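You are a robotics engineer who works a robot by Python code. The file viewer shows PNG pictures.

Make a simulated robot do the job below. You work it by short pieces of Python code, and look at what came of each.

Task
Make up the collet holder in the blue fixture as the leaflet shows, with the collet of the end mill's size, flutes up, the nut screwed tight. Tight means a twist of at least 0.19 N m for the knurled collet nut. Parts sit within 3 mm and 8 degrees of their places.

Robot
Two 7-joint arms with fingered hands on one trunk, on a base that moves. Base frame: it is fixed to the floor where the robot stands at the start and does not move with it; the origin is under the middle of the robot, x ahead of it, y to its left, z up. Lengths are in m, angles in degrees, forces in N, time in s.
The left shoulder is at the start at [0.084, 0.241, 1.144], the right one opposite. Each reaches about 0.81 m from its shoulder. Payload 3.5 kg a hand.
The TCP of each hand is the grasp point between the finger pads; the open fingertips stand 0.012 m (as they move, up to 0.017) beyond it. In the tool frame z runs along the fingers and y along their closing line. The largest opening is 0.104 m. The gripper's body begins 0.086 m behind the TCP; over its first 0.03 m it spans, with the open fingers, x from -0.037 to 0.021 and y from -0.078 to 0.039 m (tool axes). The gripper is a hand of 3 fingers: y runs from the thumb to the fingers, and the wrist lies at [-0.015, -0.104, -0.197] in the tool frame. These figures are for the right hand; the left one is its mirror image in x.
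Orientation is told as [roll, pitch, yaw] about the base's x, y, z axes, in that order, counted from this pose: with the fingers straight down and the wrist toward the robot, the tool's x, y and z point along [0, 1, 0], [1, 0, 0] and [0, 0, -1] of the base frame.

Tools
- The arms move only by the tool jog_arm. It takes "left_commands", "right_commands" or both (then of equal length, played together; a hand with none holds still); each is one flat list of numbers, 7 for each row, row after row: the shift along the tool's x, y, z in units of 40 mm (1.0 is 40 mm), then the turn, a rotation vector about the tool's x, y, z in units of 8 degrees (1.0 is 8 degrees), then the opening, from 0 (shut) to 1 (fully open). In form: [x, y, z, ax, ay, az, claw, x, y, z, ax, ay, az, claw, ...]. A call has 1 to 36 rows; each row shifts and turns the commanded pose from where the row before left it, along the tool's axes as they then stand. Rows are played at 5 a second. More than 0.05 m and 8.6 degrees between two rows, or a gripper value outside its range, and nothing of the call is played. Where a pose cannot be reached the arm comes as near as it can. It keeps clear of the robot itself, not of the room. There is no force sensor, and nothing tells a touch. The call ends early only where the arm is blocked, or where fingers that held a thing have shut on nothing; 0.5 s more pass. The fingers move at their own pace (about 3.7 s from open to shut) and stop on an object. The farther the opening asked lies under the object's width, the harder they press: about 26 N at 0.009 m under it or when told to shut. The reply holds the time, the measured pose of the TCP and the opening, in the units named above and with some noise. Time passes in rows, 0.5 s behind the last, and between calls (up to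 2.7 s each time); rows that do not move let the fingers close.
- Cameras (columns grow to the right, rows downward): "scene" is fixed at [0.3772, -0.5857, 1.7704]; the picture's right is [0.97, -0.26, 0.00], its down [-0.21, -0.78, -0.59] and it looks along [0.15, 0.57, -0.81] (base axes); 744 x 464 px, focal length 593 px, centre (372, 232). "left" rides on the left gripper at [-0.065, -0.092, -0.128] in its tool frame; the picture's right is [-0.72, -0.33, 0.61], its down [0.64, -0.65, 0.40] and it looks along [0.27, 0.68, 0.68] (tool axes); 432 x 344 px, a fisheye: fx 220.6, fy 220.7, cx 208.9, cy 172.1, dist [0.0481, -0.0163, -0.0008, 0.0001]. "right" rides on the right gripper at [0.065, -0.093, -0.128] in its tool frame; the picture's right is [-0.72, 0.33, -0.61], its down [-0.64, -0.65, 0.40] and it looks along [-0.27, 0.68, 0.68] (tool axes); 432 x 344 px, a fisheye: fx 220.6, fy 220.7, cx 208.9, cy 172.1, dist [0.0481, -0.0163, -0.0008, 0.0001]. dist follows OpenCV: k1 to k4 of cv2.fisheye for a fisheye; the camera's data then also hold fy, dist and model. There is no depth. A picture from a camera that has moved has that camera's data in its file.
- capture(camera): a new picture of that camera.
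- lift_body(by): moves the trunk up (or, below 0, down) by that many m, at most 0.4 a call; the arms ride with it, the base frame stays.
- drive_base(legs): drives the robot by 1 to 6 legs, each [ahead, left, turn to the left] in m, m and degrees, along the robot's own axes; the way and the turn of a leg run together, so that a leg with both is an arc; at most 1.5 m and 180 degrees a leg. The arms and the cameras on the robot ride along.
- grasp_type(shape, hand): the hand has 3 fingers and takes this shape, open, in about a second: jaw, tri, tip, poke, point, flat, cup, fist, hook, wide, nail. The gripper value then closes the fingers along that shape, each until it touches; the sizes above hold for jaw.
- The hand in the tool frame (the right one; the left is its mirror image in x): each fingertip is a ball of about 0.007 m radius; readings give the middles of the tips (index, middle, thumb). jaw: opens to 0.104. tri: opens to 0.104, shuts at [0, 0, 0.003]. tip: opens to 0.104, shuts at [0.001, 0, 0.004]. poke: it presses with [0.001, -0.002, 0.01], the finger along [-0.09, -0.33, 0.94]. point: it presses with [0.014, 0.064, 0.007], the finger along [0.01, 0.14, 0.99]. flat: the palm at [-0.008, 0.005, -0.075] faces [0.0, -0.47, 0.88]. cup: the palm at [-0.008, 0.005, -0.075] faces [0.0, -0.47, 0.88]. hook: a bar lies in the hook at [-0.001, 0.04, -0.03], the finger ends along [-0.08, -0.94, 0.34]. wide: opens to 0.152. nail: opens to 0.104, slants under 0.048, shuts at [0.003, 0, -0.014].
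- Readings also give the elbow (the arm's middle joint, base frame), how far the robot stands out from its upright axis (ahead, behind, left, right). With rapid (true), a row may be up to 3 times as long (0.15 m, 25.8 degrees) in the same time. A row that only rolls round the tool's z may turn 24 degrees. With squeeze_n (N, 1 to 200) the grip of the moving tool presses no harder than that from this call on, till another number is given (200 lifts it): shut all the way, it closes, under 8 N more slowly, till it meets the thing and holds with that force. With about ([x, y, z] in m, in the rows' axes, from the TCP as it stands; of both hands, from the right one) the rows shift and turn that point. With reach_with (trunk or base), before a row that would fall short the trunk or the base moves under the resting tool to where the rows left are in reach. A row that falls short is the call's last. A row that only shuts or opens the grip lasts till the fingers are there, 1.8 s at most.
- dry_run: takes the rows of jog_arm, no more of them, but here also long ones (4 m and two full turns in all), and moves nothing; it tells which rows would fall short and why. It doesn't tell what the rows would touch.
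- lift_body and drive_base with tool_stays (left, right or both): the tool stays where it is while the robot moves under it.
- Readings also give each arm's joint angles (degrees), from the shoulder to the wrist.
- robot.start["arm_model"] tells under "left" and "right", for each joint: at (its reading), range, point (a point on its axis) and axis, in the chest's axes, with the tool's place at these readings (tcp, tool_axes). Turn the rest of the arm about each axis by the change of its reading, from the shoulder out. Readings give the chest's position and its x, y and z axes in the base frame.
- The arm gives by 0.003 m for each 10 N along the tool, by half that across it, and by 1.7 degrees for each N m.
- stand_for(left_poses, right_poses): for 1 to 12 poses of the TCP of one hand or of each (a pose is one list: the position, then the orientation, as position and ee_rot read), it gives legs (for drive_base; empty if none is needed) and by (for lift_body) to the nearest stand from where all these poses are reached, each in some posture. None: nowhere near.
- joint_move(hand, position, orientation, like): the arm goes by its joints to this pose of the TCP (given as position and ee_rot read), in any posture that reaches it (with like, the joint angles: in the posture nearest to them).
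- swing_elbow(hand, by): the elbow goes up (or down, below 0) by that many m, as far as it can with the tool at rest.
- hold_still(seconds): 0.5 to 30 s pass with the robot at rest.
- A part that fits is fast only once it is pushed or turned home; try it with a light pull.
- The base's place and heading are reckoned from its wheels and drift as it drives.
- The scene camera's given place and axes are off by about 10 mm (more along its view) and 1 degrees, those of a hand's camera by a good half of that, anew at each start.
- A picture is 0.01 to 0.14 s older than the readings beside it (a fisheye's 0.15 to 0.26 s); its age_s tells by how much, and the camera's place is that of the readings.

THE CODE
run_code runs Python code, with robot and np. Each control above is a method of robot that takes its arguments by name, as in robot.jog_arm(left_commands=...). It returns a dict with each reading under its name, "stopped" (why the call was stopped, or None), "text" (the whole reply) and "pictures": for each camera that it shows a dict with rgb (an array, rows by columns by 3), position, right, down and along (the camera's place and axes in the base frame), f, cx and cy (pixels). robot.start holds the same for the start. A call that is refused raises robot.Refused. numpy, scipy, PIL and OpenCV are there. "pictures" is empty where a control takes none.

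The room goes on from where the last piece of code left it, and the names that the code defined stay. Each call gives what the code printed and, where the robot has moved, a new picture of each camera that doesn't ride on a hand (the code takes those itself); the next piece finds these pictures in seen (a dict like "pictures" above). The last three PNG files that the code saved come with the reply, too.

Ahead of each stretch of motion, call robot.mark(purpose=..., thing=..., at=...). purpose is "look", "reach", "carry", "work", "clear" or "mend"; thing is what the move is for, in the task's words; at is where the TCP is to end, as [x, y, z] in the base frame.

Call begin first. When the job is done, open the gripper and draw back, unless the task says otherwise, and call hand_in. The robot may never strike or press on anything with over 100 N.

Request:
begin()

```text
The code runs in /workdir/runs/start0.
time_s: 0.0
left_position: [0.5439, 0.0373, 1.224]
left_ee_rot: [0.0, 0.1, 0.0]
left_finger_gap: 0.1037
left_shape: jaw
left_fingertips: [[-0.0056, 0.0574, 0.0033], [0.0106, 0.0589, 0.0039], [-0.0002, -0.0585, 0.0016]]
left_joint angles: [115.3, 6.8, -53.3, 77.5, 58.3, -115.2, 56.1]
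left_elbow: [0.3726, 0.2537, 1.2422]
right_position: [0.435, -0.3604, 1.1547]
right_ee_rot: [0.0, 0.0, 0.0]
right_finger_gap: 0.1037
right_shape: jaw
right_fingertips: [[0.0056, 0.0581, 0.003], [-0.0112, 0.0597, 0.0035], [0.0003, -0.0586, 0.0024]]
right_joint angles: [83.4, 64.5, -20.5, 117.8, 79.3, -115.2, 37.7]
right_elbow: [0.2258, -0.5096, 1.1301]
trunk travel left (down, up): [-0.242, 0.512]
robot x, y, heading: [0.0005, -0.0003, 0.1]
stands out: [0.62, 0.24, 0.327, 0.585]
chest position: [0.0648, -0.0008, 1.1477]
chest axes: [[0.9839, 0.0, -0.1788], [0.0, 1.0, 0.0], [0.1788, 0.0, 0.9839]]
at 0 s; pictures: scene
```

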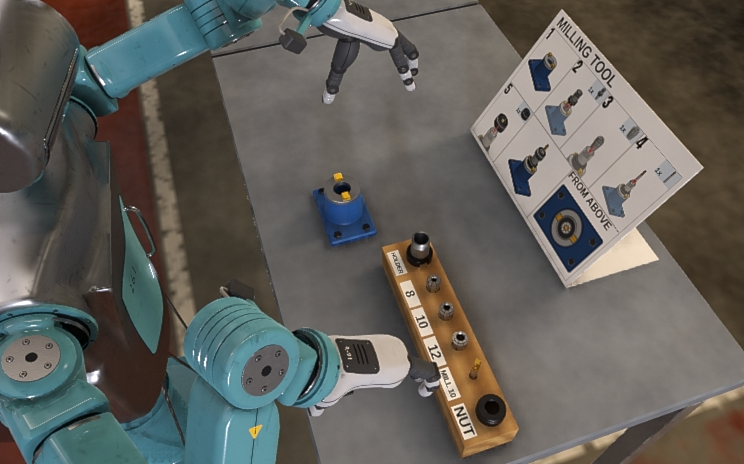

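```python
from PIL import Image
import cv2, json
print({k:v for k,v in robot.start.items() if k not in ('pictures',)})
pics={}
for c in ['scene','left','right']:
    r=robot.capture(camera=c)
    pics[c]=r['pictures'][c]
    print(c,{k:v for k,v in pics[c].items() if k!='rgb'})
def sv(p,name,box=None,s=2):
    im=Image.fromarray(p['rgb'] if isinstance(p,dict) else p)
    if box: im=im.crop(box)
    im=im.resize((int(im.width*s),int(im.height*s)),Image.LANCZOS)
    im.save(name)
sv(pics['scene'],'a.png',(460,0,720,300),4)
sv(pics['left'],'b.png',None,2.5)
sv(pics['right'],'c.png',None,2.5)
```

```text
{'stopped': None, 'text': 'time_s: 0.0\nleft_position: [0.5439, 0.0373, 1.224]\nleft_ee_rot: [0.0, 0.1, 0.0]\nleft_finger_gap: 0.1037\nleft_shape: jaw\nleft_fingertips: [[-0.0056, 0.0574, 0.0033], [0.0106, 0.0589, 0.0039], [-0.0002, -0.0585, 0.0016]]\nleft_joint angles: [115.3, 6.8, -53.3, 77.5, 58.3, -115.2, 56.1]\nleft_elbow: [0.3726, 0.2537, 1.2422]\nright_position: [0.435, -0.3604, 1.1547]\nright_ee_rot: [0.0, 0.0, 0.0]\nright_finger_gap: 0.1037\nright_shape: jaw\nright_fingertips: [[0.0056, 0.0581, 0.003], [-0.0112, 0.0597, 0.0035], [0.0003, -0.0586, 0.0024]]\nright_joint angles: [83.4, 64.5, -20.5, 117.8, 79.3, -115.2, 37.7]\nright_elbow: [0.2258, -0.5096, 1.1301]\ntrunk travel left (down, up): [-0.242, 0.512]\nrobot x, y, heading: [0.0005, -0.0003, 0.1]\nstands out: [0.62, 0.24, 0.327, 0.585]\nchest position: [0.0648, -0.0008, 1.1477]\nchest axes: [[0.9839, 0.0, -0.1788], [0.0, 1.0, 0.0], [0.1788, 0.0, 0.9839]]', 'time_s': 0.0, 'left_position': [0.5439, 0.0373, 1.224], 'left_ee_rot': [0.0, 0.1, 0.0], 'left_finger_gap': 0.1037, 'left_shape': 'jaw', 'left_fingertips': [[-0.0056, 0.0574, 0.0033], [0.0106, 0.0589, 0.0039], [-0.0002, -0.0585, 0.0016]], 'left_joint angles':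 [115.3, 6.8, -53.3, 77.5, 58.3, -115.2, 56.1], 'left_elbow': [0.3726, 0.2537, 1.2422], 'right_position': [0.435, -0.3604, 1.1547], 'right_ee_rot': [0.0, 0.0, 0.0], 'right_finger_gap': 0.1037, 'right_shape': 'jaw', 'right_fingertips': [[0.0056, 0.0581, 0.003], [-0.0112, 0.0597, 0.0035], [0.0003, -0.0586, 0.0024]], 'right_joint angles': [83.4, 64.5, -20.5, 117.8, 79.3, -115.2, 37.7], 'right_elbow': [0.2258, -0.5096, 1.1301], 'trunk travel left (down, up)': [-0.242, 0.512], 'robot x, y, heading': [0.0005, -0.0003, 0.1], 'stands out': [0.62, 0.24, 0.327, 0.585], 'chest position': [0.0648, -0.0008, 1.1477], 'chest axes': [[0.9839, 0.0, -0.1788], [0.0, 1.0, 0.0], [0.1788, 0.0, 0.9839]], 'arm_model': {'left': {'at': [115.25, 6.81, -53.33, 77.46, 58.25, -115.17, 56.14], 'range': [[-66.0, 170.0], [-23.0, 147.0], [-147.0, 147.0], [2.0, 144.0], [-164.0, 164.0], [-115.0, 115.0], [-172.0, 172.0]], 'point': [[0.02, 0.1735, 0.0], [0.02, 0.2405, 0.0], [0.1013, 0.2512, 0.0383], [0.286, 0.2534, 0.1444], [0.3149, 0.1947, 0.2114], [0.3207, 0.0524, 0.3361], [0.3611, 0.0524, 0.2988]], 'axis': [[0.0, -1.0, 0.0], [-0.4266, 0.0, 0.9044], [-0.8981, -0.1185, -0.4236], [0.4062, -0.593, -0.6953], [-0.0303, 0.7517, -0.6588], [-0.5629, -0.5574, -0.6102], [-0.7347, -0.0007, 0.6784]], 'slides': [False, False, False, False, False, False, False], 'tcp': [0.4587, 0.0374, 0.1607], 'tool_axes': [[-0.0008, 1.0, 0.0002], [0.9839, 0.0007, 0.1785], [0.1785, 0.0004, -0.9839]]}, 'right': {'at': [83.44, 64.52, -20.48, 117.81, 79.25, -115.17, 37.71], 'range': [[-66.0, 170.0], [-23.0, 147.0], [-147.0, 147.0], [2.0, 144.0], [-164.0, 164.0], [-115.0, 115.0], [-172.0, 172.0]], 'point': [[0.02, -0.1735, 0.0], [0.02, -0.2405, 0.0], [0.0587, -0.3222, -0.0044], [0.161, -0.5085, 0.0109], [0.1929, -0.48, 0.0942], [0.2256, -0.3751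, 0.2483], [0.266, -0.3751, 0.211]], 'axis': [[0.0, -1.0, 0.0], [-0.1142, 0.0, -0.9935], [0.4273, -0.9028, -0.0491], [-0.8002, -0.403, 0.4442], [0.1728, 0.5542, 0.8142], [0.415, -0.7907, 0.4501], [0.735, -0.0003, -0.6781]], 'slides': [False, False, False, False, False, False, False], 'tcp': [0.3636, -0.3601, 0.0729], 'tool_axes': [[-0.0003, 1.0, -0.0008], [0.9839, 0.0004, 0.1789], [0.1789, -0.0007, -0.9839]]}}}
scene {'position': array([ 0.3772, -0.5857,  1.7704]), 'right': array([ 0.9655, -0.2606,  0.    ]), 'down': array([-0.2098, -0.7775, -0.5929]), 'along': array([ 0.1545,  0.5724, -0.8053]), 'f': 592.6, 'cx': 372.0, 'cy': 232.0, 'age_s': 0.066}
left {'position': array([ 0.4521, -0.0255,  1.3512]), 'right': array([-0.3252, -0.7194, -0.6138]), 'down': array([-0.6525,  0.6405, -0.4049]), 'along': array([ 0.6844,  0.2688, -0.6778]), 'f': 220.6, 'cx': 208.9, 'cy': 172.1, 'fy': 220.7, 'dist': array([ 0.0481, -0.0163, -0.0008,  0.0001]), 'model': 'fisheye', 'age_s': 0.254}
right {'position': array([ 0.344 , -0.2959,  1.2826]), 'right': array([ 0.3262, -0.718 ,  0.6149]), 'down': array([-0.6526, -0.6416, -0.403 ]), 'along': array([ 0.6839, -0.2698, -0.6779]), 'f': 220.6, 'cx': 208.9, 'cy': 172.1, 'fy': 220.7, 'dist': array([ 0.0481, -0.0163, -0.0008,  0.0001]), 'model': 'fisheye', 'age_s': 0.167}
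at 0 s; pictures: a.png, b.png, c.png
```

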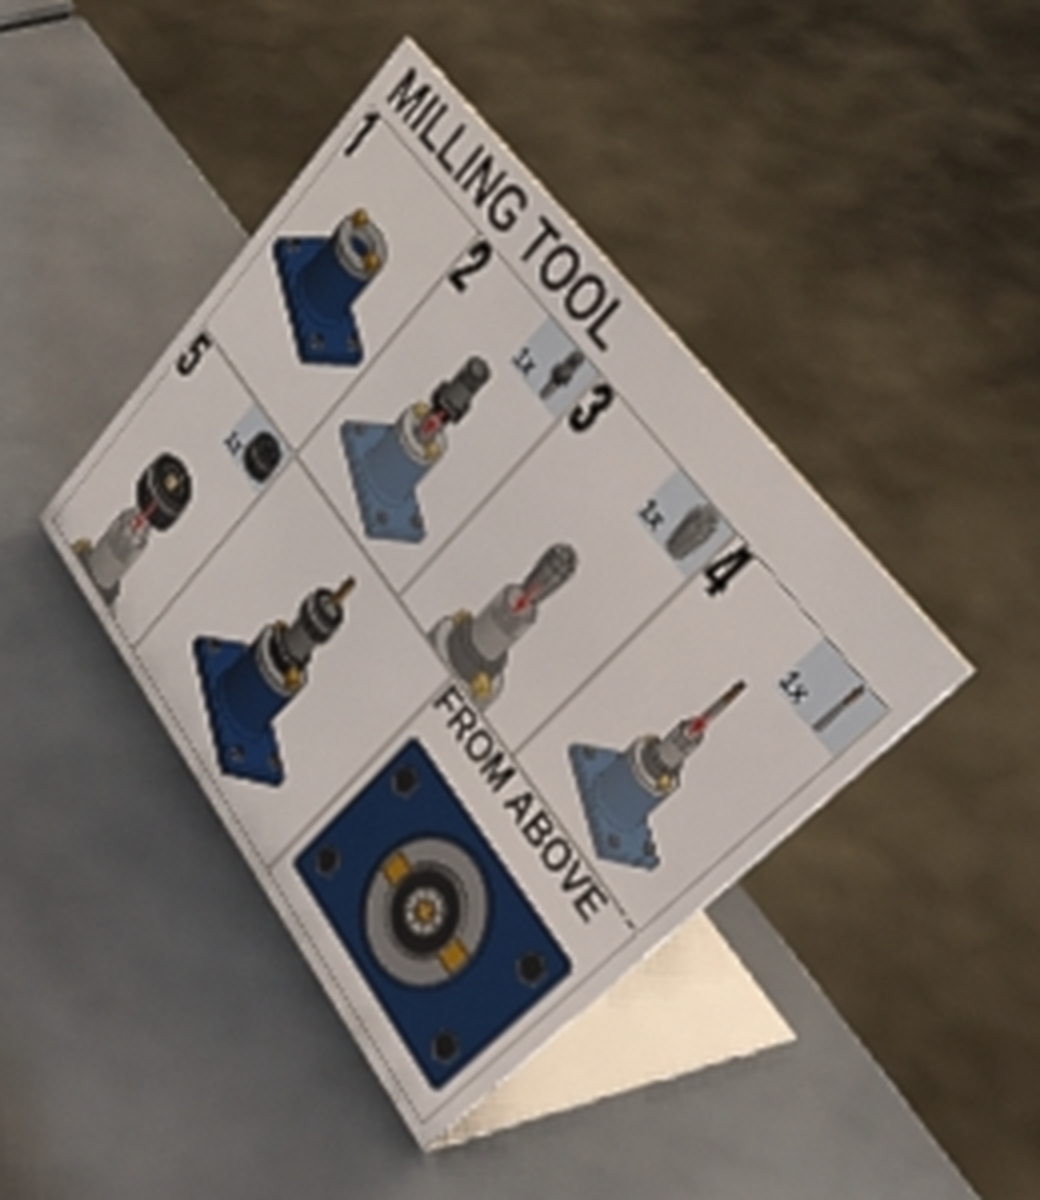

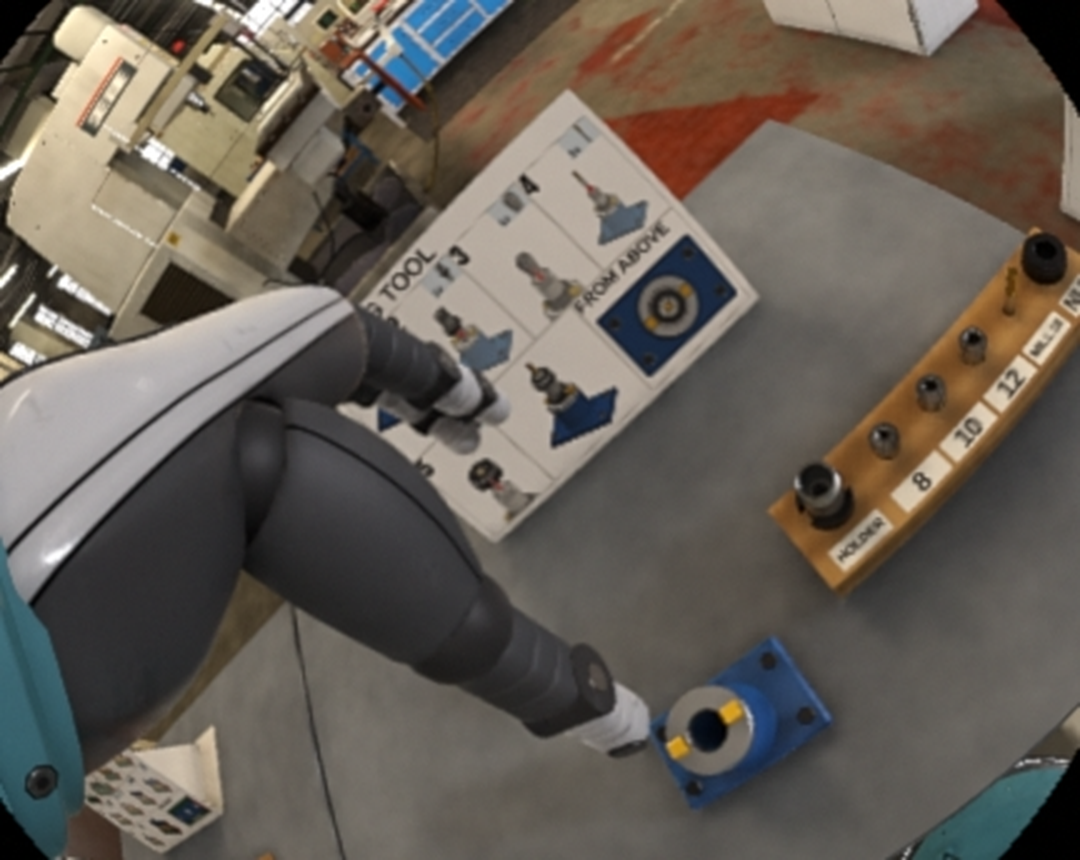

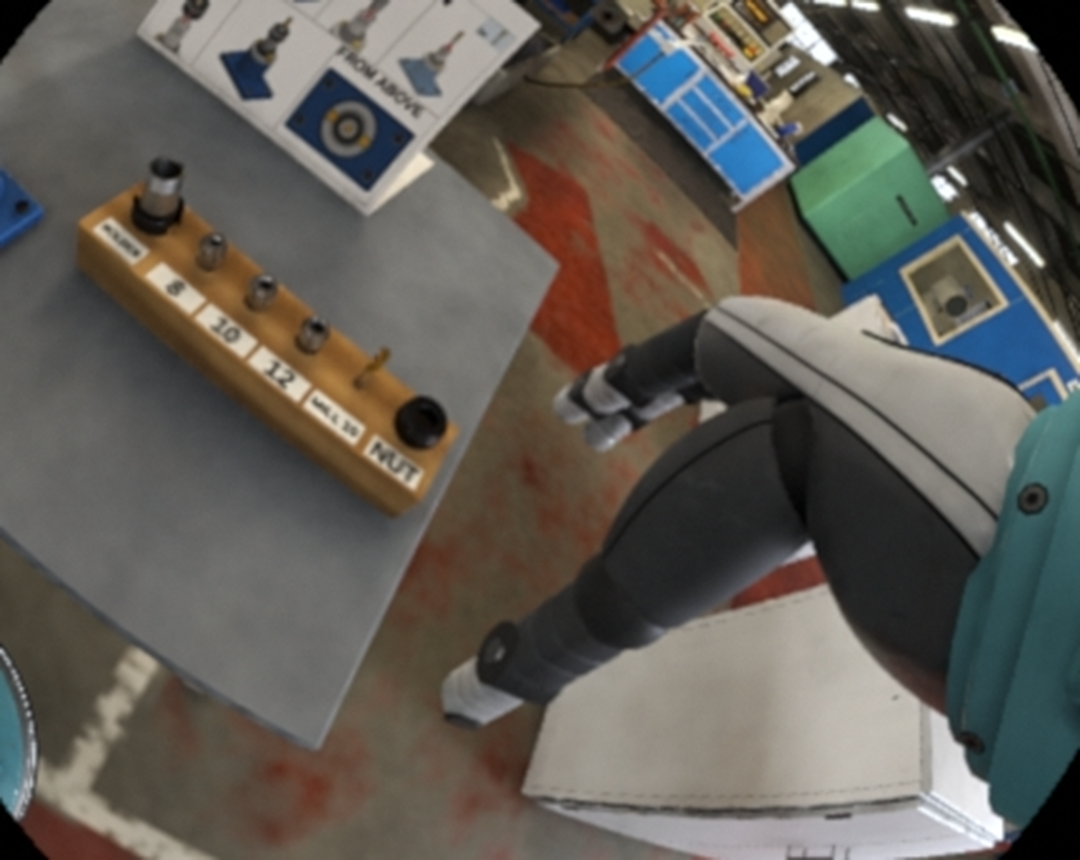

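```python
def avg(c,n=6):
    ps=[robot.capture(camera=c)['pictures'][c] for i in range(n)]
    p=dict(ps[-1]); p['rgb']=np.clip(np.mean([q['rgb'].astype(float) for q in ps],0)+0.5,0,255).astype(np.uint8)
    for k in ['position','right','down','along']: p[k]=np.mean([q[k] for q in ps],0)
    return p
P0={c:avg(c) for c in ['scene','left','right']}
from PIL import ImageDraw
def grid(p,name,box,s=8,step=10,marks=(),gamma=1.0):
    a=p['rgb'] if isinstance(p,dict) else p
    if gamma!=1: a=(255*(a/255.)**gamma).astype(np.uint8)
    im=Image.fromarray(a).crop(box)
    im=im.resize((int(im.width*s),int(im.height*s)),Image.BICUBIC)
    d=ImageDraw.Draw(im)
    for x in range((box[0]//step+1)*step,box[2],step):
        X=(x-box[0]+0.5)*s; d.line([X,0,X,8],fill=(255,255,0)); d.text((X+2,8),str(x),fill=(255,255,0))
    for y in range((box[1]//step+1)*step,box[3],step):
        Y=(y-box[1]+0.5)*s; d.line([0,Y,8,Y],fill=(255,255,0)); d.text((10,Y-5),str(y),fill=(255,255,0))
    for m in marks:
        X=(m[0]-box[0]+0.5)*s;Y=(m[1]-box[1]+0.5)*s
        d.ellipse([X-1.5,Y-1.5,X+1.5,Y+1.5],fill=(255,0,0) if len(m)<3 else m[2])
    im.save(name)
grid(P0['scene'],'a.png',(300,160,460,300),7,gamma=0.8)
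grid(P0['scene'],'b.png',(400,260,530,464),5,gamma=0.8)
grid(P0['left'],'c.png',(250,160,400,330),6,gamma=0.8)
```

```text
at 0 s; pictures: a.png, b.png, c.png
```

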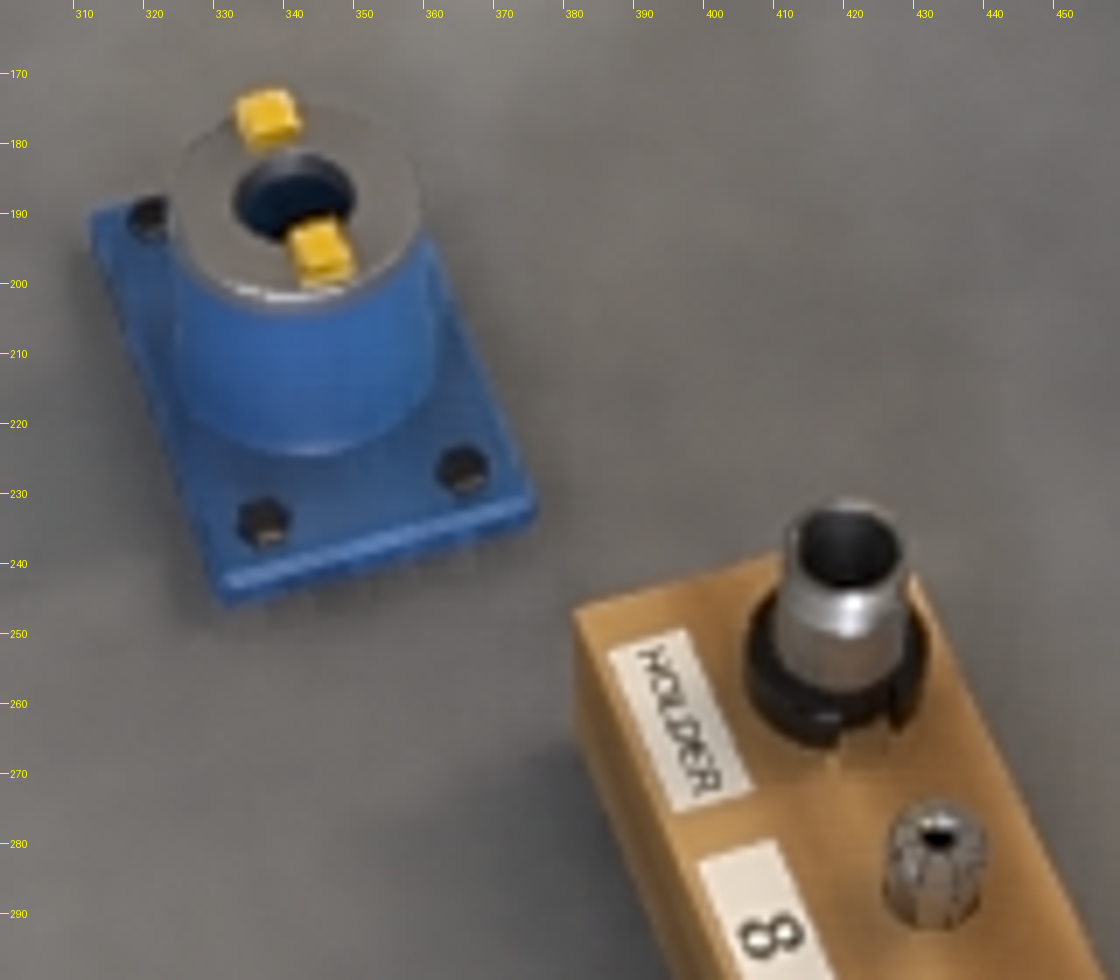

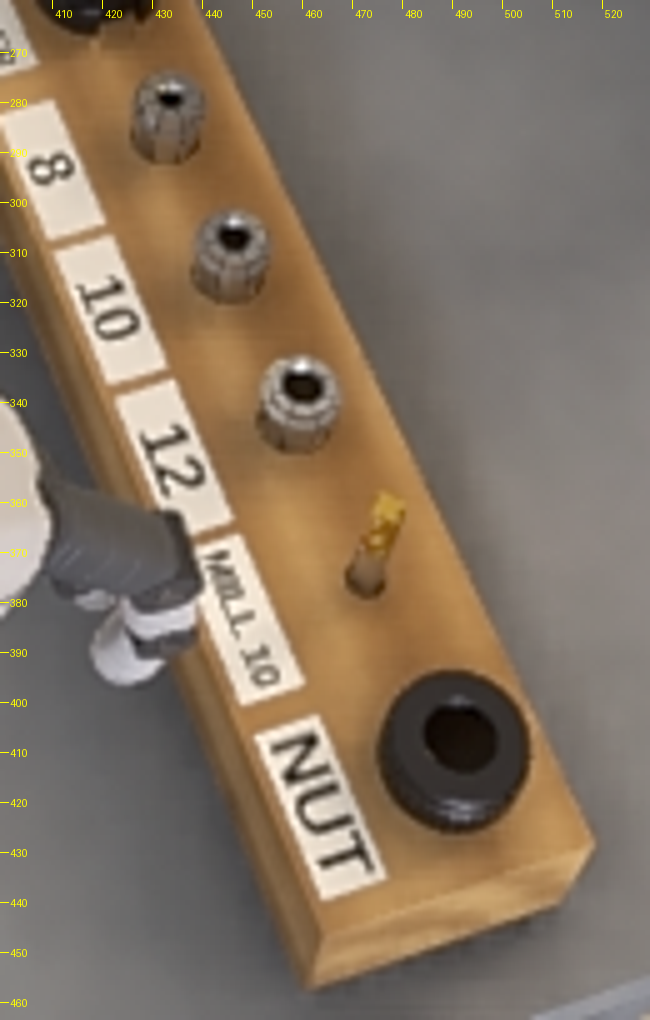

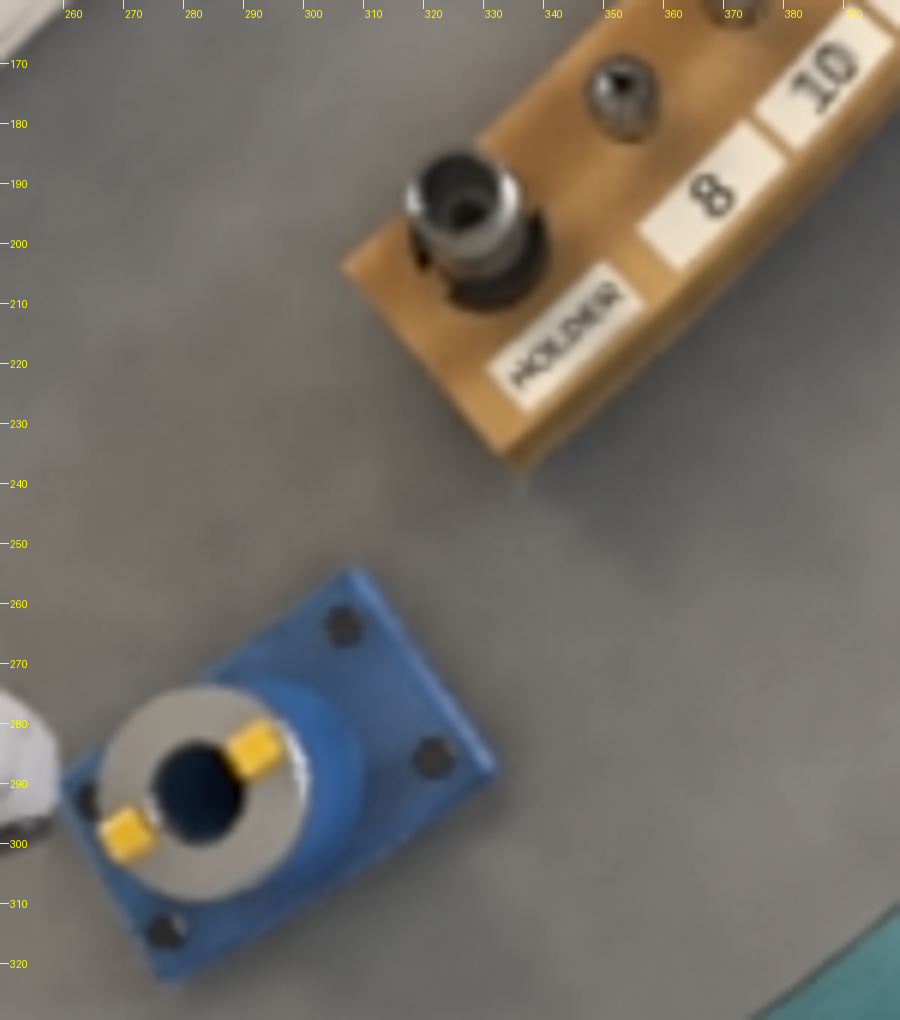

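```python
grid(P0['left'],'a.png',(330,80,432,200),8,gamma=0.8)
grid(P0['right'],'b.png',(0,50,120,160),8,gamma=0.8)
grid(P0['right'],'c.png',(85,100,205,215),8,gamma=0.8)
```

```text
at 0 s; pictures: a.png, b.png, c.png
```

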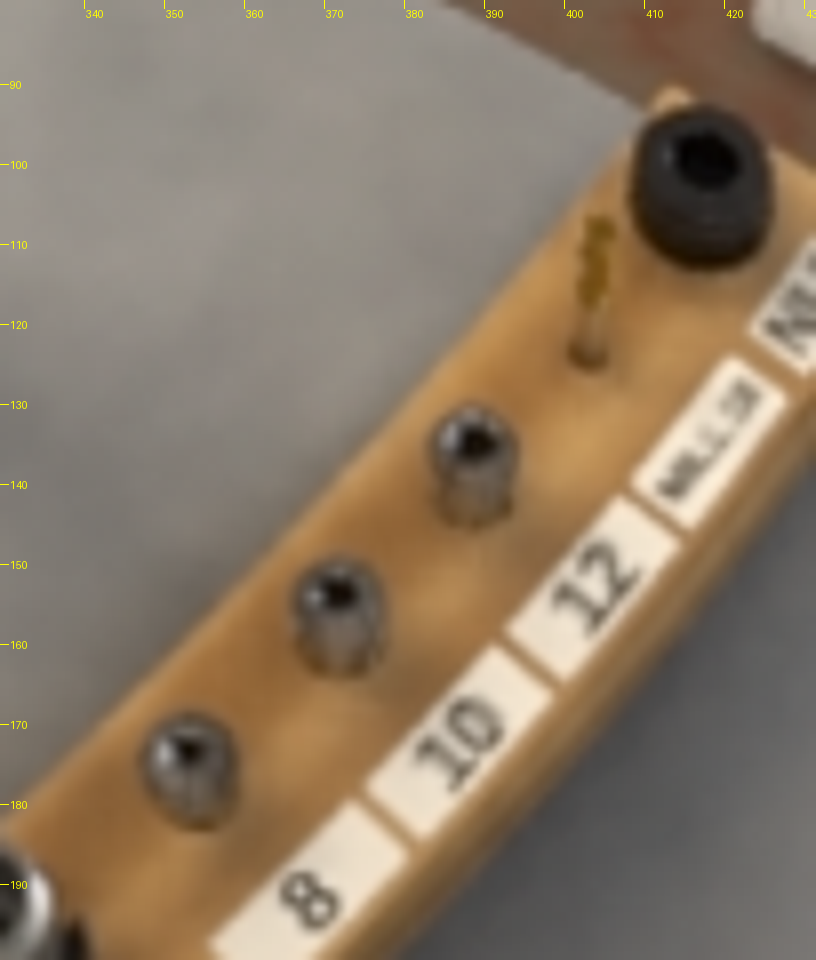

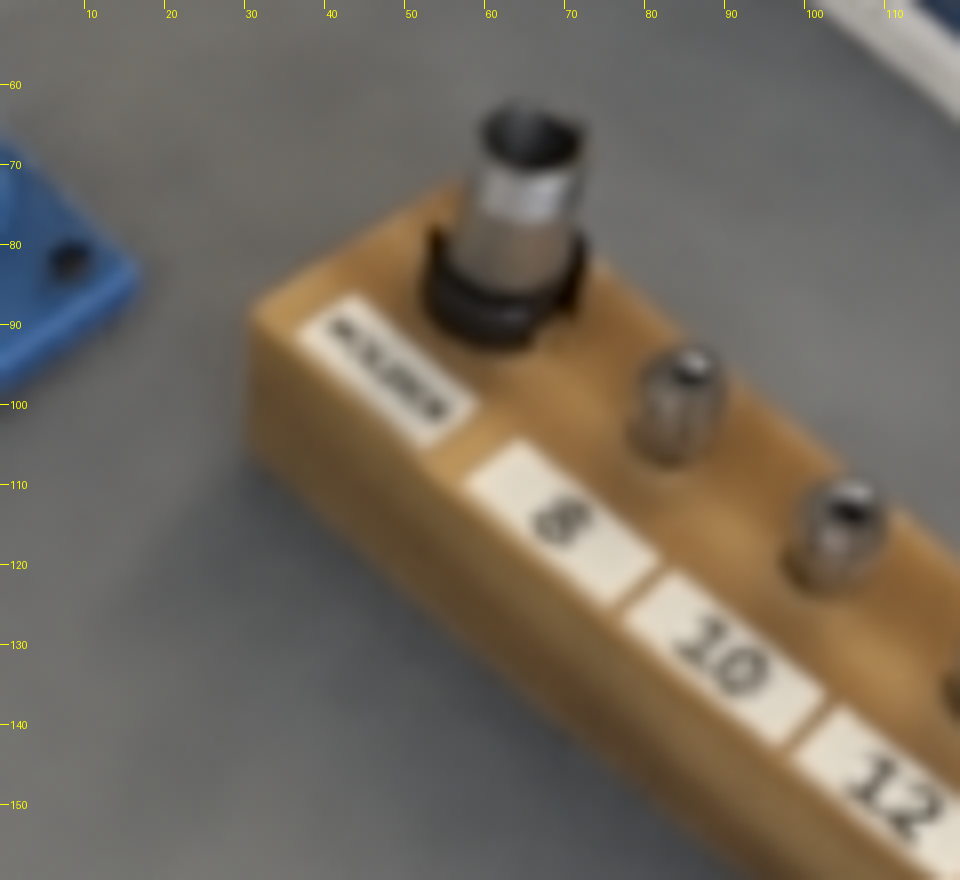

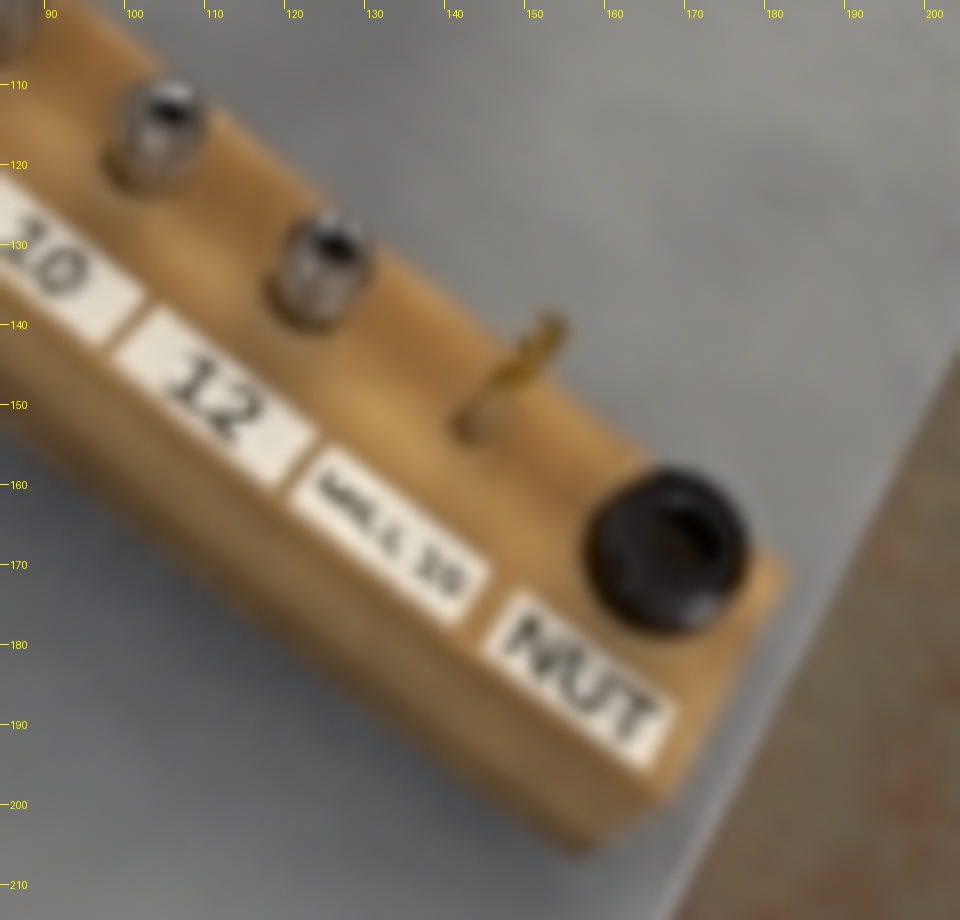

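```python
from scipy.spatial.transform import Rotation as Rot
from scipy.optimize import least_squares
def camRT(p,cor=np.zeros(6)):
    R=np.array([p['right'],p['down'],p['along']]).T
    U,_,Vt=np.linalg.svd(R); R=U@Vt
    return R@Rot.from_rotvec(cor[3:]).as_matrix(), np.array(p['position'])+R@cor[:3]
def proj(p,X,cor=np.zeros(6)):
    R,t=camRT(p,cor); c=(np.atleast_2d(X)-t)@R
    if p.get('model')=='fisheye':
        r=np.hypot(c[:,0],c[:,1]); th=np.arctan2(r,c[:,2]); k=p['dist']
        td=th*(1+k[0]*th**2+k[1]*th**4+k[2]*th**6+k[3]*th**8)
        o=np.c_[p['cx']+p['f']*td*c[:,0]/r,p['cy']+p['fy']*td*c[:,1]/r]
    else: o=np.c_[p['cx']+p['f']*c[:,0]/c[:,2],p['cy']+p['f']*c[:,1]/c[:,2]]
    return o if np.ndim(X)>1 else o[0]
def ray(p,uv,cor=np.zeros(6)):
    R,t=camRT(p,cor)
    x=(uv[0]-p['cx'])/p['f'];y=(uv[1]-p['cy'])/p.get('fy',p['f'])
    if p.get('model')=='fisheye':
        td=np.hypot(x,y);th=td;k=p['dist']
        for i in range(30): th=td/(1+k[0]*th**2+k[1]*th**4+k[2]*th**6+k[3]*th**8)
        d=np.array([np.sin(th)*x/td,np.sin(th)*y/td,np.cos(th)])
    else: d=np.array([x,y,1.]);d/=np.linalg.norm(d)
    return t,R@d
def atz(p,uv,z,cor=np.zeros(6)):
    t,d=ray(p,uv,cor); return t+d*(z-t[2])/d[2]
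def tri(rs):
    A=sum(np.eye(3)-np.outer(d,d) for t,d in rs);b=sum((np.eye(3)-np.outer(d,d))@t for t,d in rs)
    return np.linalg.solve(A,b)
views=[('scene',P0['scene'],dict(hold=(420.6,237.8),c8=(433.5,278.9),fix=(341.6,187.6),dogL=(337.8,175.4),dogR=(345.1,194.2),bNR=(337.2,233.5),bFR=(365.6,225.9),bNL=(320.9,190.5),
  hNL=(386.4,252.5),hFL=(397.2,249.4),hFR=(407.4,272.4),hNR=(396.2,275.6),c10=(446.3,306.7),c12=(459.9,336.5),mill=(477.3,360.5),nut=(491.7,406.9),nNL=(450.3,406.5),nFL=(462.9,402.5),nFR=(476.7,435.1),nNR=(464.1,439.5))),
 ('left',P0['left'],dict(hold=(326.3,191.5),c8=(353,173.2),fix=(282.8,291.5),dogL=(270.2,298.3),dogR=(291.7,284.3),bFR=(306.8,263.7),bNR=(321.7,285.8),bNL=(277,314.7),hFL=(330.5,220.8),hFR=(350.5,203.2),hNR=(357.2,210.3),hNL=(337.3,228.3),c10=(371.9,153.6),c12=(389,134.6),mill=(404.5,107.6),nut=(417.8,99.5))),
 ('right',P0['right'],dict(hold=(65.9,66.5),c8=(86,95.3),c10=(105.8,113.4),bFR=(8.1,81.9),hNL=(36.4,91.4),hFL=(43.5,86.1),hFR=(59.6,100.3),hNR=(52.8,105.8),c12=(126.1,130.3),mill=(153.9,140.1),nut=(169.8,166.4),nNL=(144.1,180.5),nFL=(149.5,173.5),nFR=(169.8,188.1),nNR=(165.5,195.9)))]
known=[]  # (cam,p,X,uv,sigma)
level=[['hNL','hFL','hFR','hNR','nNL','nFL','nFR','nNR'],['c8','c10','c12'],['bNR','bFR','bNL'],['dogL','dogR']]
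def BA(verbose=True):
    global COR,PT
    names=sorted({n for v in views for n in v[2]}); names=[n for n in names if sum(n in v[2] for v in views)>1]
    X0=np.array([tri([ray(v[1],v[2][n]) for v in views if n in v[2]]) for n in names])
    cams=['scene','left','right']
    def f(x):
        cor={c:x[6*i:6*i+6] for i,c in enumerate(cams)};X=dict(zip(names,x[18:].reshape(-1,3)));r=[]
        for c,p,o in views:
            ns=[n for n in o if n in X]
            r+=list(((proj(p,np.array([X[n] for n in ns]),cor[c])-np.array([o[n] for n in ns]))/0.5).ravel())
        for c,p,Xk,uv,s in known: r+=list((proj(p,Xk,cor[c])-uv)/s)
        for c in cams:
            s=np.array([.007,.007,.012,.012,.012,.012])*(1 if c=='scene' else .55); r+=list(cor[c]/s)
        for L in level:
            z=np.array([X[n][2] for n in L if n in X]); r+=list((z-z.mean())/0.0003)
        return np.array(r)
    s=least_squares(f,np.r_[np.zeros(18),X0.ravel()],x_scale=0.01,loss='soft_l1',f_scale=2)
    COR={c:s.x[6*i:6*i+6] for i,c in enumerate(cams)};PT=dict(zip(names,s.x[18:].reshape(-1,3)))
    sd=np.sqrt(np.diag(np.linalg.inv(s.jac.T@s.jac)))
    if verbose:
        for i,c in enumerate(cams): print(c,np.round(COR[c][:3]*1e3,1),np.round(np.degrees(COR[c][3:]),2),'sd',np.round(sd[6*i:6*i+3]*1e3,1),np.round(np.degrees(sd[6*i+3:6*i+6]),2))
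        for i,n in enumerate(names): print(n,np.round(PT[n],4),np.round(sd[18+3*i:21+3*i]*1e3,1),[tuple(np.round(proj(p,PT[n],COR[c])-o[n],1).tolist()) for c,p,o in views if n in o])
        for c,p,Xk,uv,s in known: print('k',c,np.round(proj(p,Xk,COR[c])-uv,1))
np.set_printoptions(suppress=True,linewidth=160)
BA()
R0=np.array([[0,1,0],[1,0,0],[0,0,-1.]]).T
def Rof(rpy): return Rot.from_euler('xyz',rpy,degrees=True).as_matrix()@R0
def rpyof(R): return Rot.from_matrix(R@R0.T).as_euler('xyz',degrees=True)
def tips(r,h): return np.array(r[h+'_position'])+np.array(r[h+'_fingertips'])@Rof(r[h+'_ee_rot']).T
S=robot.start
grid(P0['scene'],'a.png',(300,20,440,120),7,marks=proj(P0['scene'],tips(S,'left'),COR['scene']))
grid(P0['scene'],'b.png',(300,340,450,430),7,marks=proj(P0['scene'],tips(S,'right'),COR['scene']))
grid(P0['right'],'c.png',(160,130,290,300),6,marks=proj(P0['right'],tips(S,'right'),COR['right']))
```

```text
scene [ 0.9  0.8 -7.3] [-0.17  0.25 -0.04] sd [5.6 5.6 9.7] [0.32 0.34 0.34]
left [ 1.5 -2.6  3.8] [-0.   -0.16 -0.02] sd [3.5 3.4 5.2] [0.31 0.34 0.28]
right [-2.8 -0.7 -8.5] [ 0.01 -0.32  0.06] sd [3.3 3.4 5. ] [0.33 0.34 0.25]
bFR [0.5441 0.0575 0.88  ] [5.6 5.6 9.9] [(-0.0, 0.2), (-0.1, 0.0), (0.0, -0.0)]
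bNL [0.482  0.1653 0.88  ] [5.2 7.2 9.9] [(0.2, -0.2), (0.2, 0.2)]
bNR [0.4884 0.0544 0.88  ] [5.1 5.5 9.9] [(-0.0, 0.0), (-0.0, -0.0)]
c10 [ 0.616  -0.1763  0.9413] [6.  3.4 8.3] [(0.1, 0.2), (0.2, -0.1), (-0.2, -0.5)]
c12 [ 0.6187 -0.2308  0.9413] [6.1 3.5 8.3] [(-0.1, -0.0), (0.2, 0.1), (0.3, -0.3)]
c8 [ 0.6136 -0.1212  0.9414] [6.  3.6 8.3] [(0.3, -0.1), (-0.2, -0.0), (-0.4, 0.8)]
dogL [0.5118 0.1349 0.9488] [5.2 6.7 9.1] [(0.1, -0.1), (0.1, 0.1)]
dogR [0.5141 0.0869 0.9488] [5.2 5.9 9.1] [(0.1, 0.0), (0.0, 0.1)]
fix [0.5125 0.11   0.9415] [5.2 6.4 9.5] [(-0.0, 0.0), (-0.0, -0.0)]
hFL [ 0.578  -0.0326  0.9165] [5.7 4.3 8.7] [(-0.0, -0.2), (0.1, -0.1), (0.0, 0.1)]
hFR [ 0.5805 -0.0834  0.9165] [5.7 3.9 8.7] [(-0.3, 0.1), (-0.3, -0.4), (-0.1, 0.0)]
hNL [ 0.5577 -0.0343  0.9165] [5.5 4.3 8.7] [(-0.0, -0.0), (0.1, -0.0), (0.0, -0.1)]
hNR [ 0.5605 -0.0847  0.9165] [5.5 3.8 8.7] [(-0.1, 0.1), (-0.0, -0.2), (-0.2, -0.2)]
hold [ 0.6085 -0.0571  0.973 ] [5.9 4.  7.9] [(-0.3, 0.0), (-0.2, -0.1), (0.2, 0.1)]
mill [ 0.622  -0.2857  0.9693] [6.1 3.7 8. ] [(0.1, -0.0), (0.1, 0.2), (0.1, -0.1)]
nFL [ 0.5931 -0.3226  0.9165] [5.9 4.1 8.7] [(0.0, -0.1), (0.0, 0.1)]
nFR [ 0.5959 -0.3732  0.9165] [6.  4.6 8.7] [(0.4, 0.1), (-0.7, 0.3)]
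nNL [ 0.5728 -0.3231  0.9164] [5.7 4.  8.7] [(-0.2, -0.2), (0.5, 0.1)]
nNR [ 0.5758 -0.3745  0.9165] [5.7 4.6 8.7] [(0.1, 0.2), (-0.3, -0.1)]
nut [ 0.6258 -0.3459  0.9368] [6.3 4.3 8.6] [(-0.1, -0.1), (-0.1, 0.3), (0.4, 0.0)]
at 0 s; pictures: a.png, b.png, c.png
```

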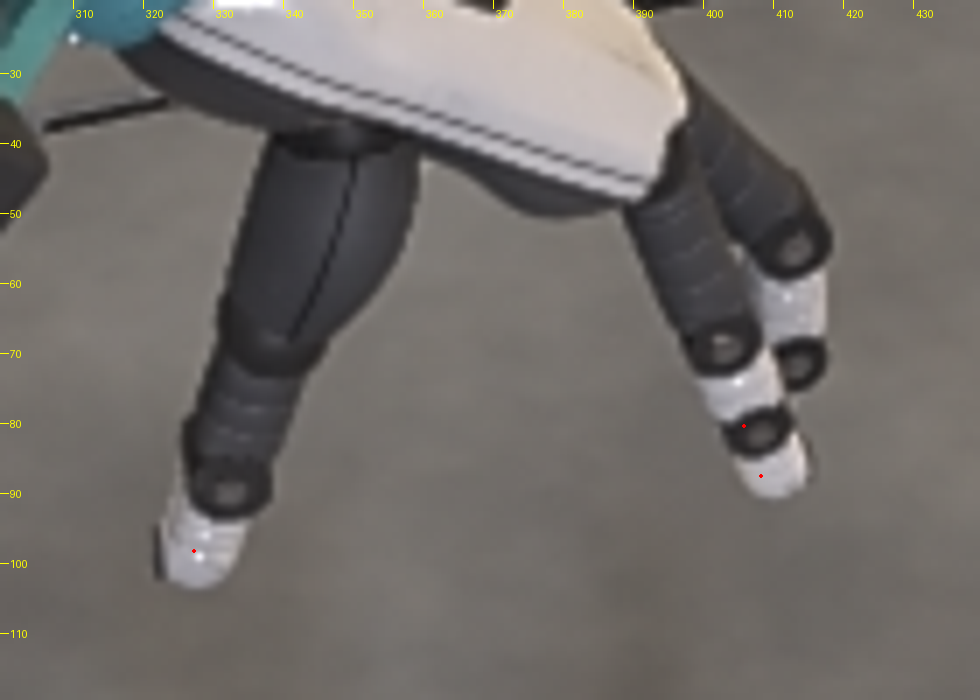

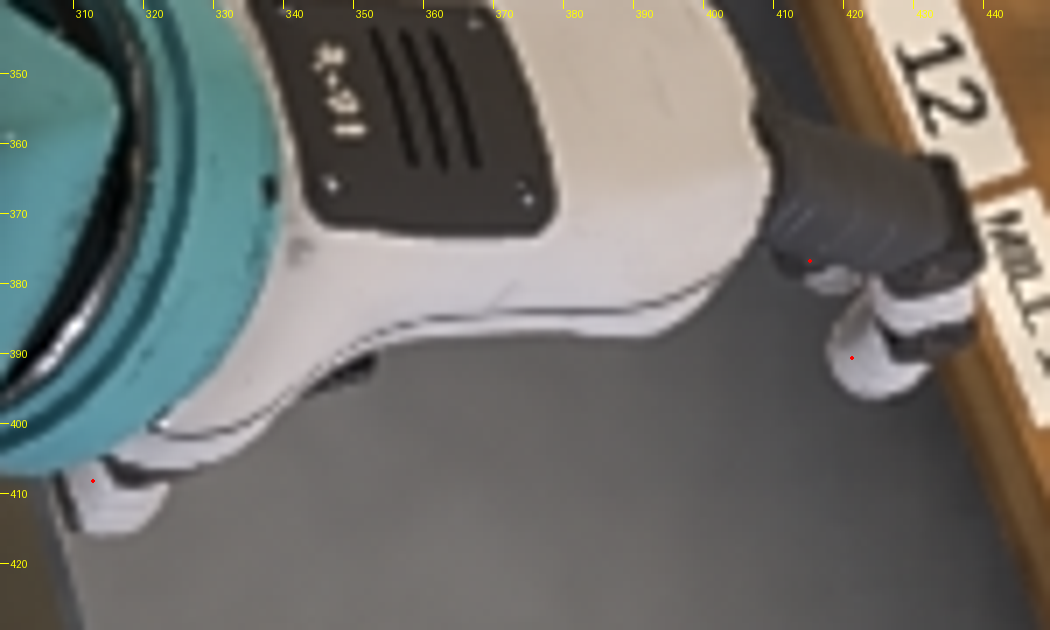

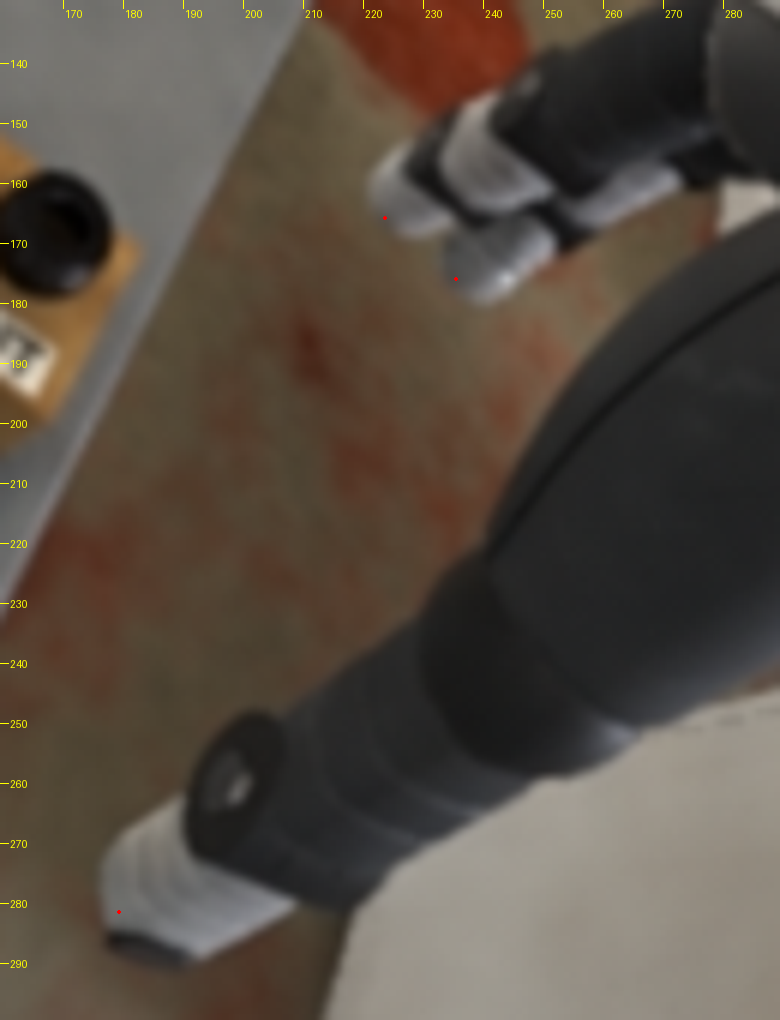

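```python
tl,tr=tips(S,'left'),tips(S,'right')
known=[('scene',P0['scene'],tl[2],(327.5,98.3),1.2),('scene',P0['scene'],tl[0],(409.5,85.7),1.2),('scene',P0['scene'],tr[1],(424,390),1.5),('scene',P0['scene'],tr[2],(314.5,409),1.5),
('right',P0['right'],tr[0],(228,161.5),2),('right',P0['right'],tr[1],(240.5,172.5),2),('right',P0['right'],tr[2],(186.5,279),2.5)]
BA()
grid(P0['left'],'a.png',(150,130,280,310),6,marks=proj(P0['left'],tl,COR['left']))
AM=S['arm_model']
def fk(h,q):
    m=AM[h];R=np.eye(3);t=np.zeros(3);el=None
    for i in range(7):
        a=np.array(m['axis'][i]);a/=np.linalg.norm(a);p=np.array(m['point'][i])
        if i==3: el=R@p+t
        Ri=Rot.from_rotvec(a*np.radians(q[i]-m['at'][i])).as_matrix()
        t=t+R@(p-Ri@p);R=R@Ri
    return R@np.array(m['tcp'])+t,R@np.array(m['tool_axes']).T,el
def ik(h,pos,R,q0,cp=None,cR=None):
    cp=np.array(S['chest position']) if cp is None else cp; cR=np.array(S['chest axes']).T if cR is None else cR
    p=cR.T@(pos-cp);Rc=cR.T@R;rg=np.array(AM[h]['range'])
    def f(q):
        a,b,_=fk(h,q);return np.r_[(a-p)*1000,np.degrees(Rot.from_matrix(b.T@Rc).as_rotvec())*2,(q-q0)*0.003]
    s=least_squares(f,np.clip(q0,rg[:,0]+.01,rg[:,1]-.01),bounds=(rg[:,0],rg[:,1]))
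    return s.x,np.linalg.norm(s.fun[:6]),cR@fk(h,s.x)[2]+cp
def rows_between(p0,Ra,p1,Rb,g):
    return list(Ra.T@(np.array(p1)-p0)/0.04)+list(np.degrees(Rot.from_matrix(Ra.T@Rb).as_rotvec())/8)+[g]
for h in ['left','right']:
    p=np.array(S[h+'_position']);R=Rof(S[h+'_ee_rot']);rows=[]
    for q in [(0.6085,-0.057,1.03),(0.6085,-0.057,0.96),(0.6085,-0.057,1.06),(0.5125,0.11,1.06),(0.5125,0.11,0.985),(0.5125,0.11,1.1)]:
        rows+=rows_between(p,R,q,R0,0.6);p=np.array(q);R=R0
    print(h,robot.dry_run(**{h+'_commands':rows})['text'])
```

```text
scene [ 0.9  0.6 -4.7] [-0.23  0.11  0.23] sd [3.9 4.2 3.2] [0.3  0.3  0.21]
left [2.5 0.1 5.2] [-0.09 -0.08  0.17] sd [2.5 2.4 2.9] [0.28 0.3  0.24]
right [-7.   2.1 -8. ] [ 0.   -0.37  0.19] sd [1.5 1.6 2.2] [0.28 0.31 0.19]
bFR [0.542  0.0598 0.876 ] [2.3 3.1 4.6] [(-0.0, 0.1), (-0.1, 0.0), (0.0, -0.0)]
bNL [0.48   0.1682 0.876 ] [2.3 4.  4.6] [(0.2, -0.2), (0.2, 0.2)]
bNR [0.4862 0.057  0.876 ] [2.1 3.1 4.6] [(-0.0, 0.0), (-0.0, -0.0)]
c10 [ 0.6137 -0.1747  0.9371] [2.1 1.6 3.3] [(0.1, 0.2), (0.2, -0.1), (-0.2, -0.5)]
c12 [ 0.6162 -0.2292  0.9371] [2.2 1.5 3.3] [(-0.1, -0.0), (0.2, 0.1), (0.3, -0.3)]
c8 [ 0.6114 -0.1195  0.9372] [2.1 1.8 3.3] [(0.3, -0.1), (-0.2, -0.0), (-0.4, 0.8)]
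dogL [0.5101 0.1375 0.9449] [2.2 4.  4.8] [(0.1, -0.1), (0.1, 0.1)]
dogR [0.5123 0.0893 0.9449] [2.1 3.5 4.8] [(0.1, 0.0), (0.0, 0.1)]
fix [0.5107 0.1126 0.9375] [2.2 3.9 5.3] [(-0.1, 0.0), (-0.0, -0.1)]
hFL [ 0.5758 -0.0306  0.9124] [2.1 2.2 3.4] [(-0.0, -0.2), (0.1, -0.1), (-0.0, 0.1)]
hFR [ 0.5782 -0.0815  0.9124] [2.1 2.  3.4] [(-0.3, 0.1), (-0.3, -0.3), (-0.1, 0.0)]
hNL [ 0.5555 -0.0322  0.9124] [2.  2.2 3.4] [(-0.0, 0.0), (0.1, 0.0), (0.0, -0.1)]
hNR [ 0.5582 -0.0827  0.9124] [2.  2.  3.4] [(-0.1, 0.2), (-0.0, -0.2), (-0.2, -0.2)]
hold [ 0.6066 -0.0553  0.9689] [2.1 2.1 3.3] [(-0.3, 0.0), (-0.2, -0.1), (0.3, 0.1)]
mill [ 0.6195 -0.2843  0.9651] [2.2 1.3 3.3] [(0.0, 0.0), (0.1, 0.2), (0.1, -0.1)]
nFL [ 0.5902 -0.3211  0.9124] [2.2 1.5 3.4] [(-0.0, -0.1), (0.1, 0.1)]
nFR [ 0.5929 -0.3718  0.9124] [2.2 1.6 3.4] [(0.4, 0.0), (-0.6, 0.3)]
nNL [ 0.5699 -0.3215  0.9123] [2.1 1.5 3.4] [(-0.2, -0.2), (0.5, 0.1)]
nNR [ 0.5728 -0.3729  0.9124] [2.1 1.6 3.4] [(0.1, 0.2), (-0.3, -0.1)]
nut [ 0.6231 -0.3445  0.9324] [2.3 1.5 3.6] [(-0.0, -0.1), (-0.0, 0.3), (0.4, 0.0)]
k scene [ 0.3 -0.9]
k scene [-0.5  0.5]
k scene [-0.3  0.5]
k scene [ 0.4 -0.5]
k right [0.2 1.4]
k right [-0.6  0.6]
k right [-0.8 -0.5]
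left every row is in reach
left fingertips at the last pose, as now bent (base frame): [[0.571, 0.104, 1.097], [0.572, 0.121, 1.096], [0.454, 0.11, 1.098]]
right right hand would fall short: row 4, 5, 6 (row 4: the arm would meet the other arm; short by 0.124 m and 0.0 degrees; the last pose is in reach with the trunk moved by 0.05 m; with reach_with the robot looks for a place from which the rows are in reach)
right fingertips at the last pose, as now bent (base frame): [[0.57, 0.116, 1.096], [0.571, 0.099, 1.095], [0.453, 0.11, 1.097]]
at 0 s; pictures: scene, a.png
```

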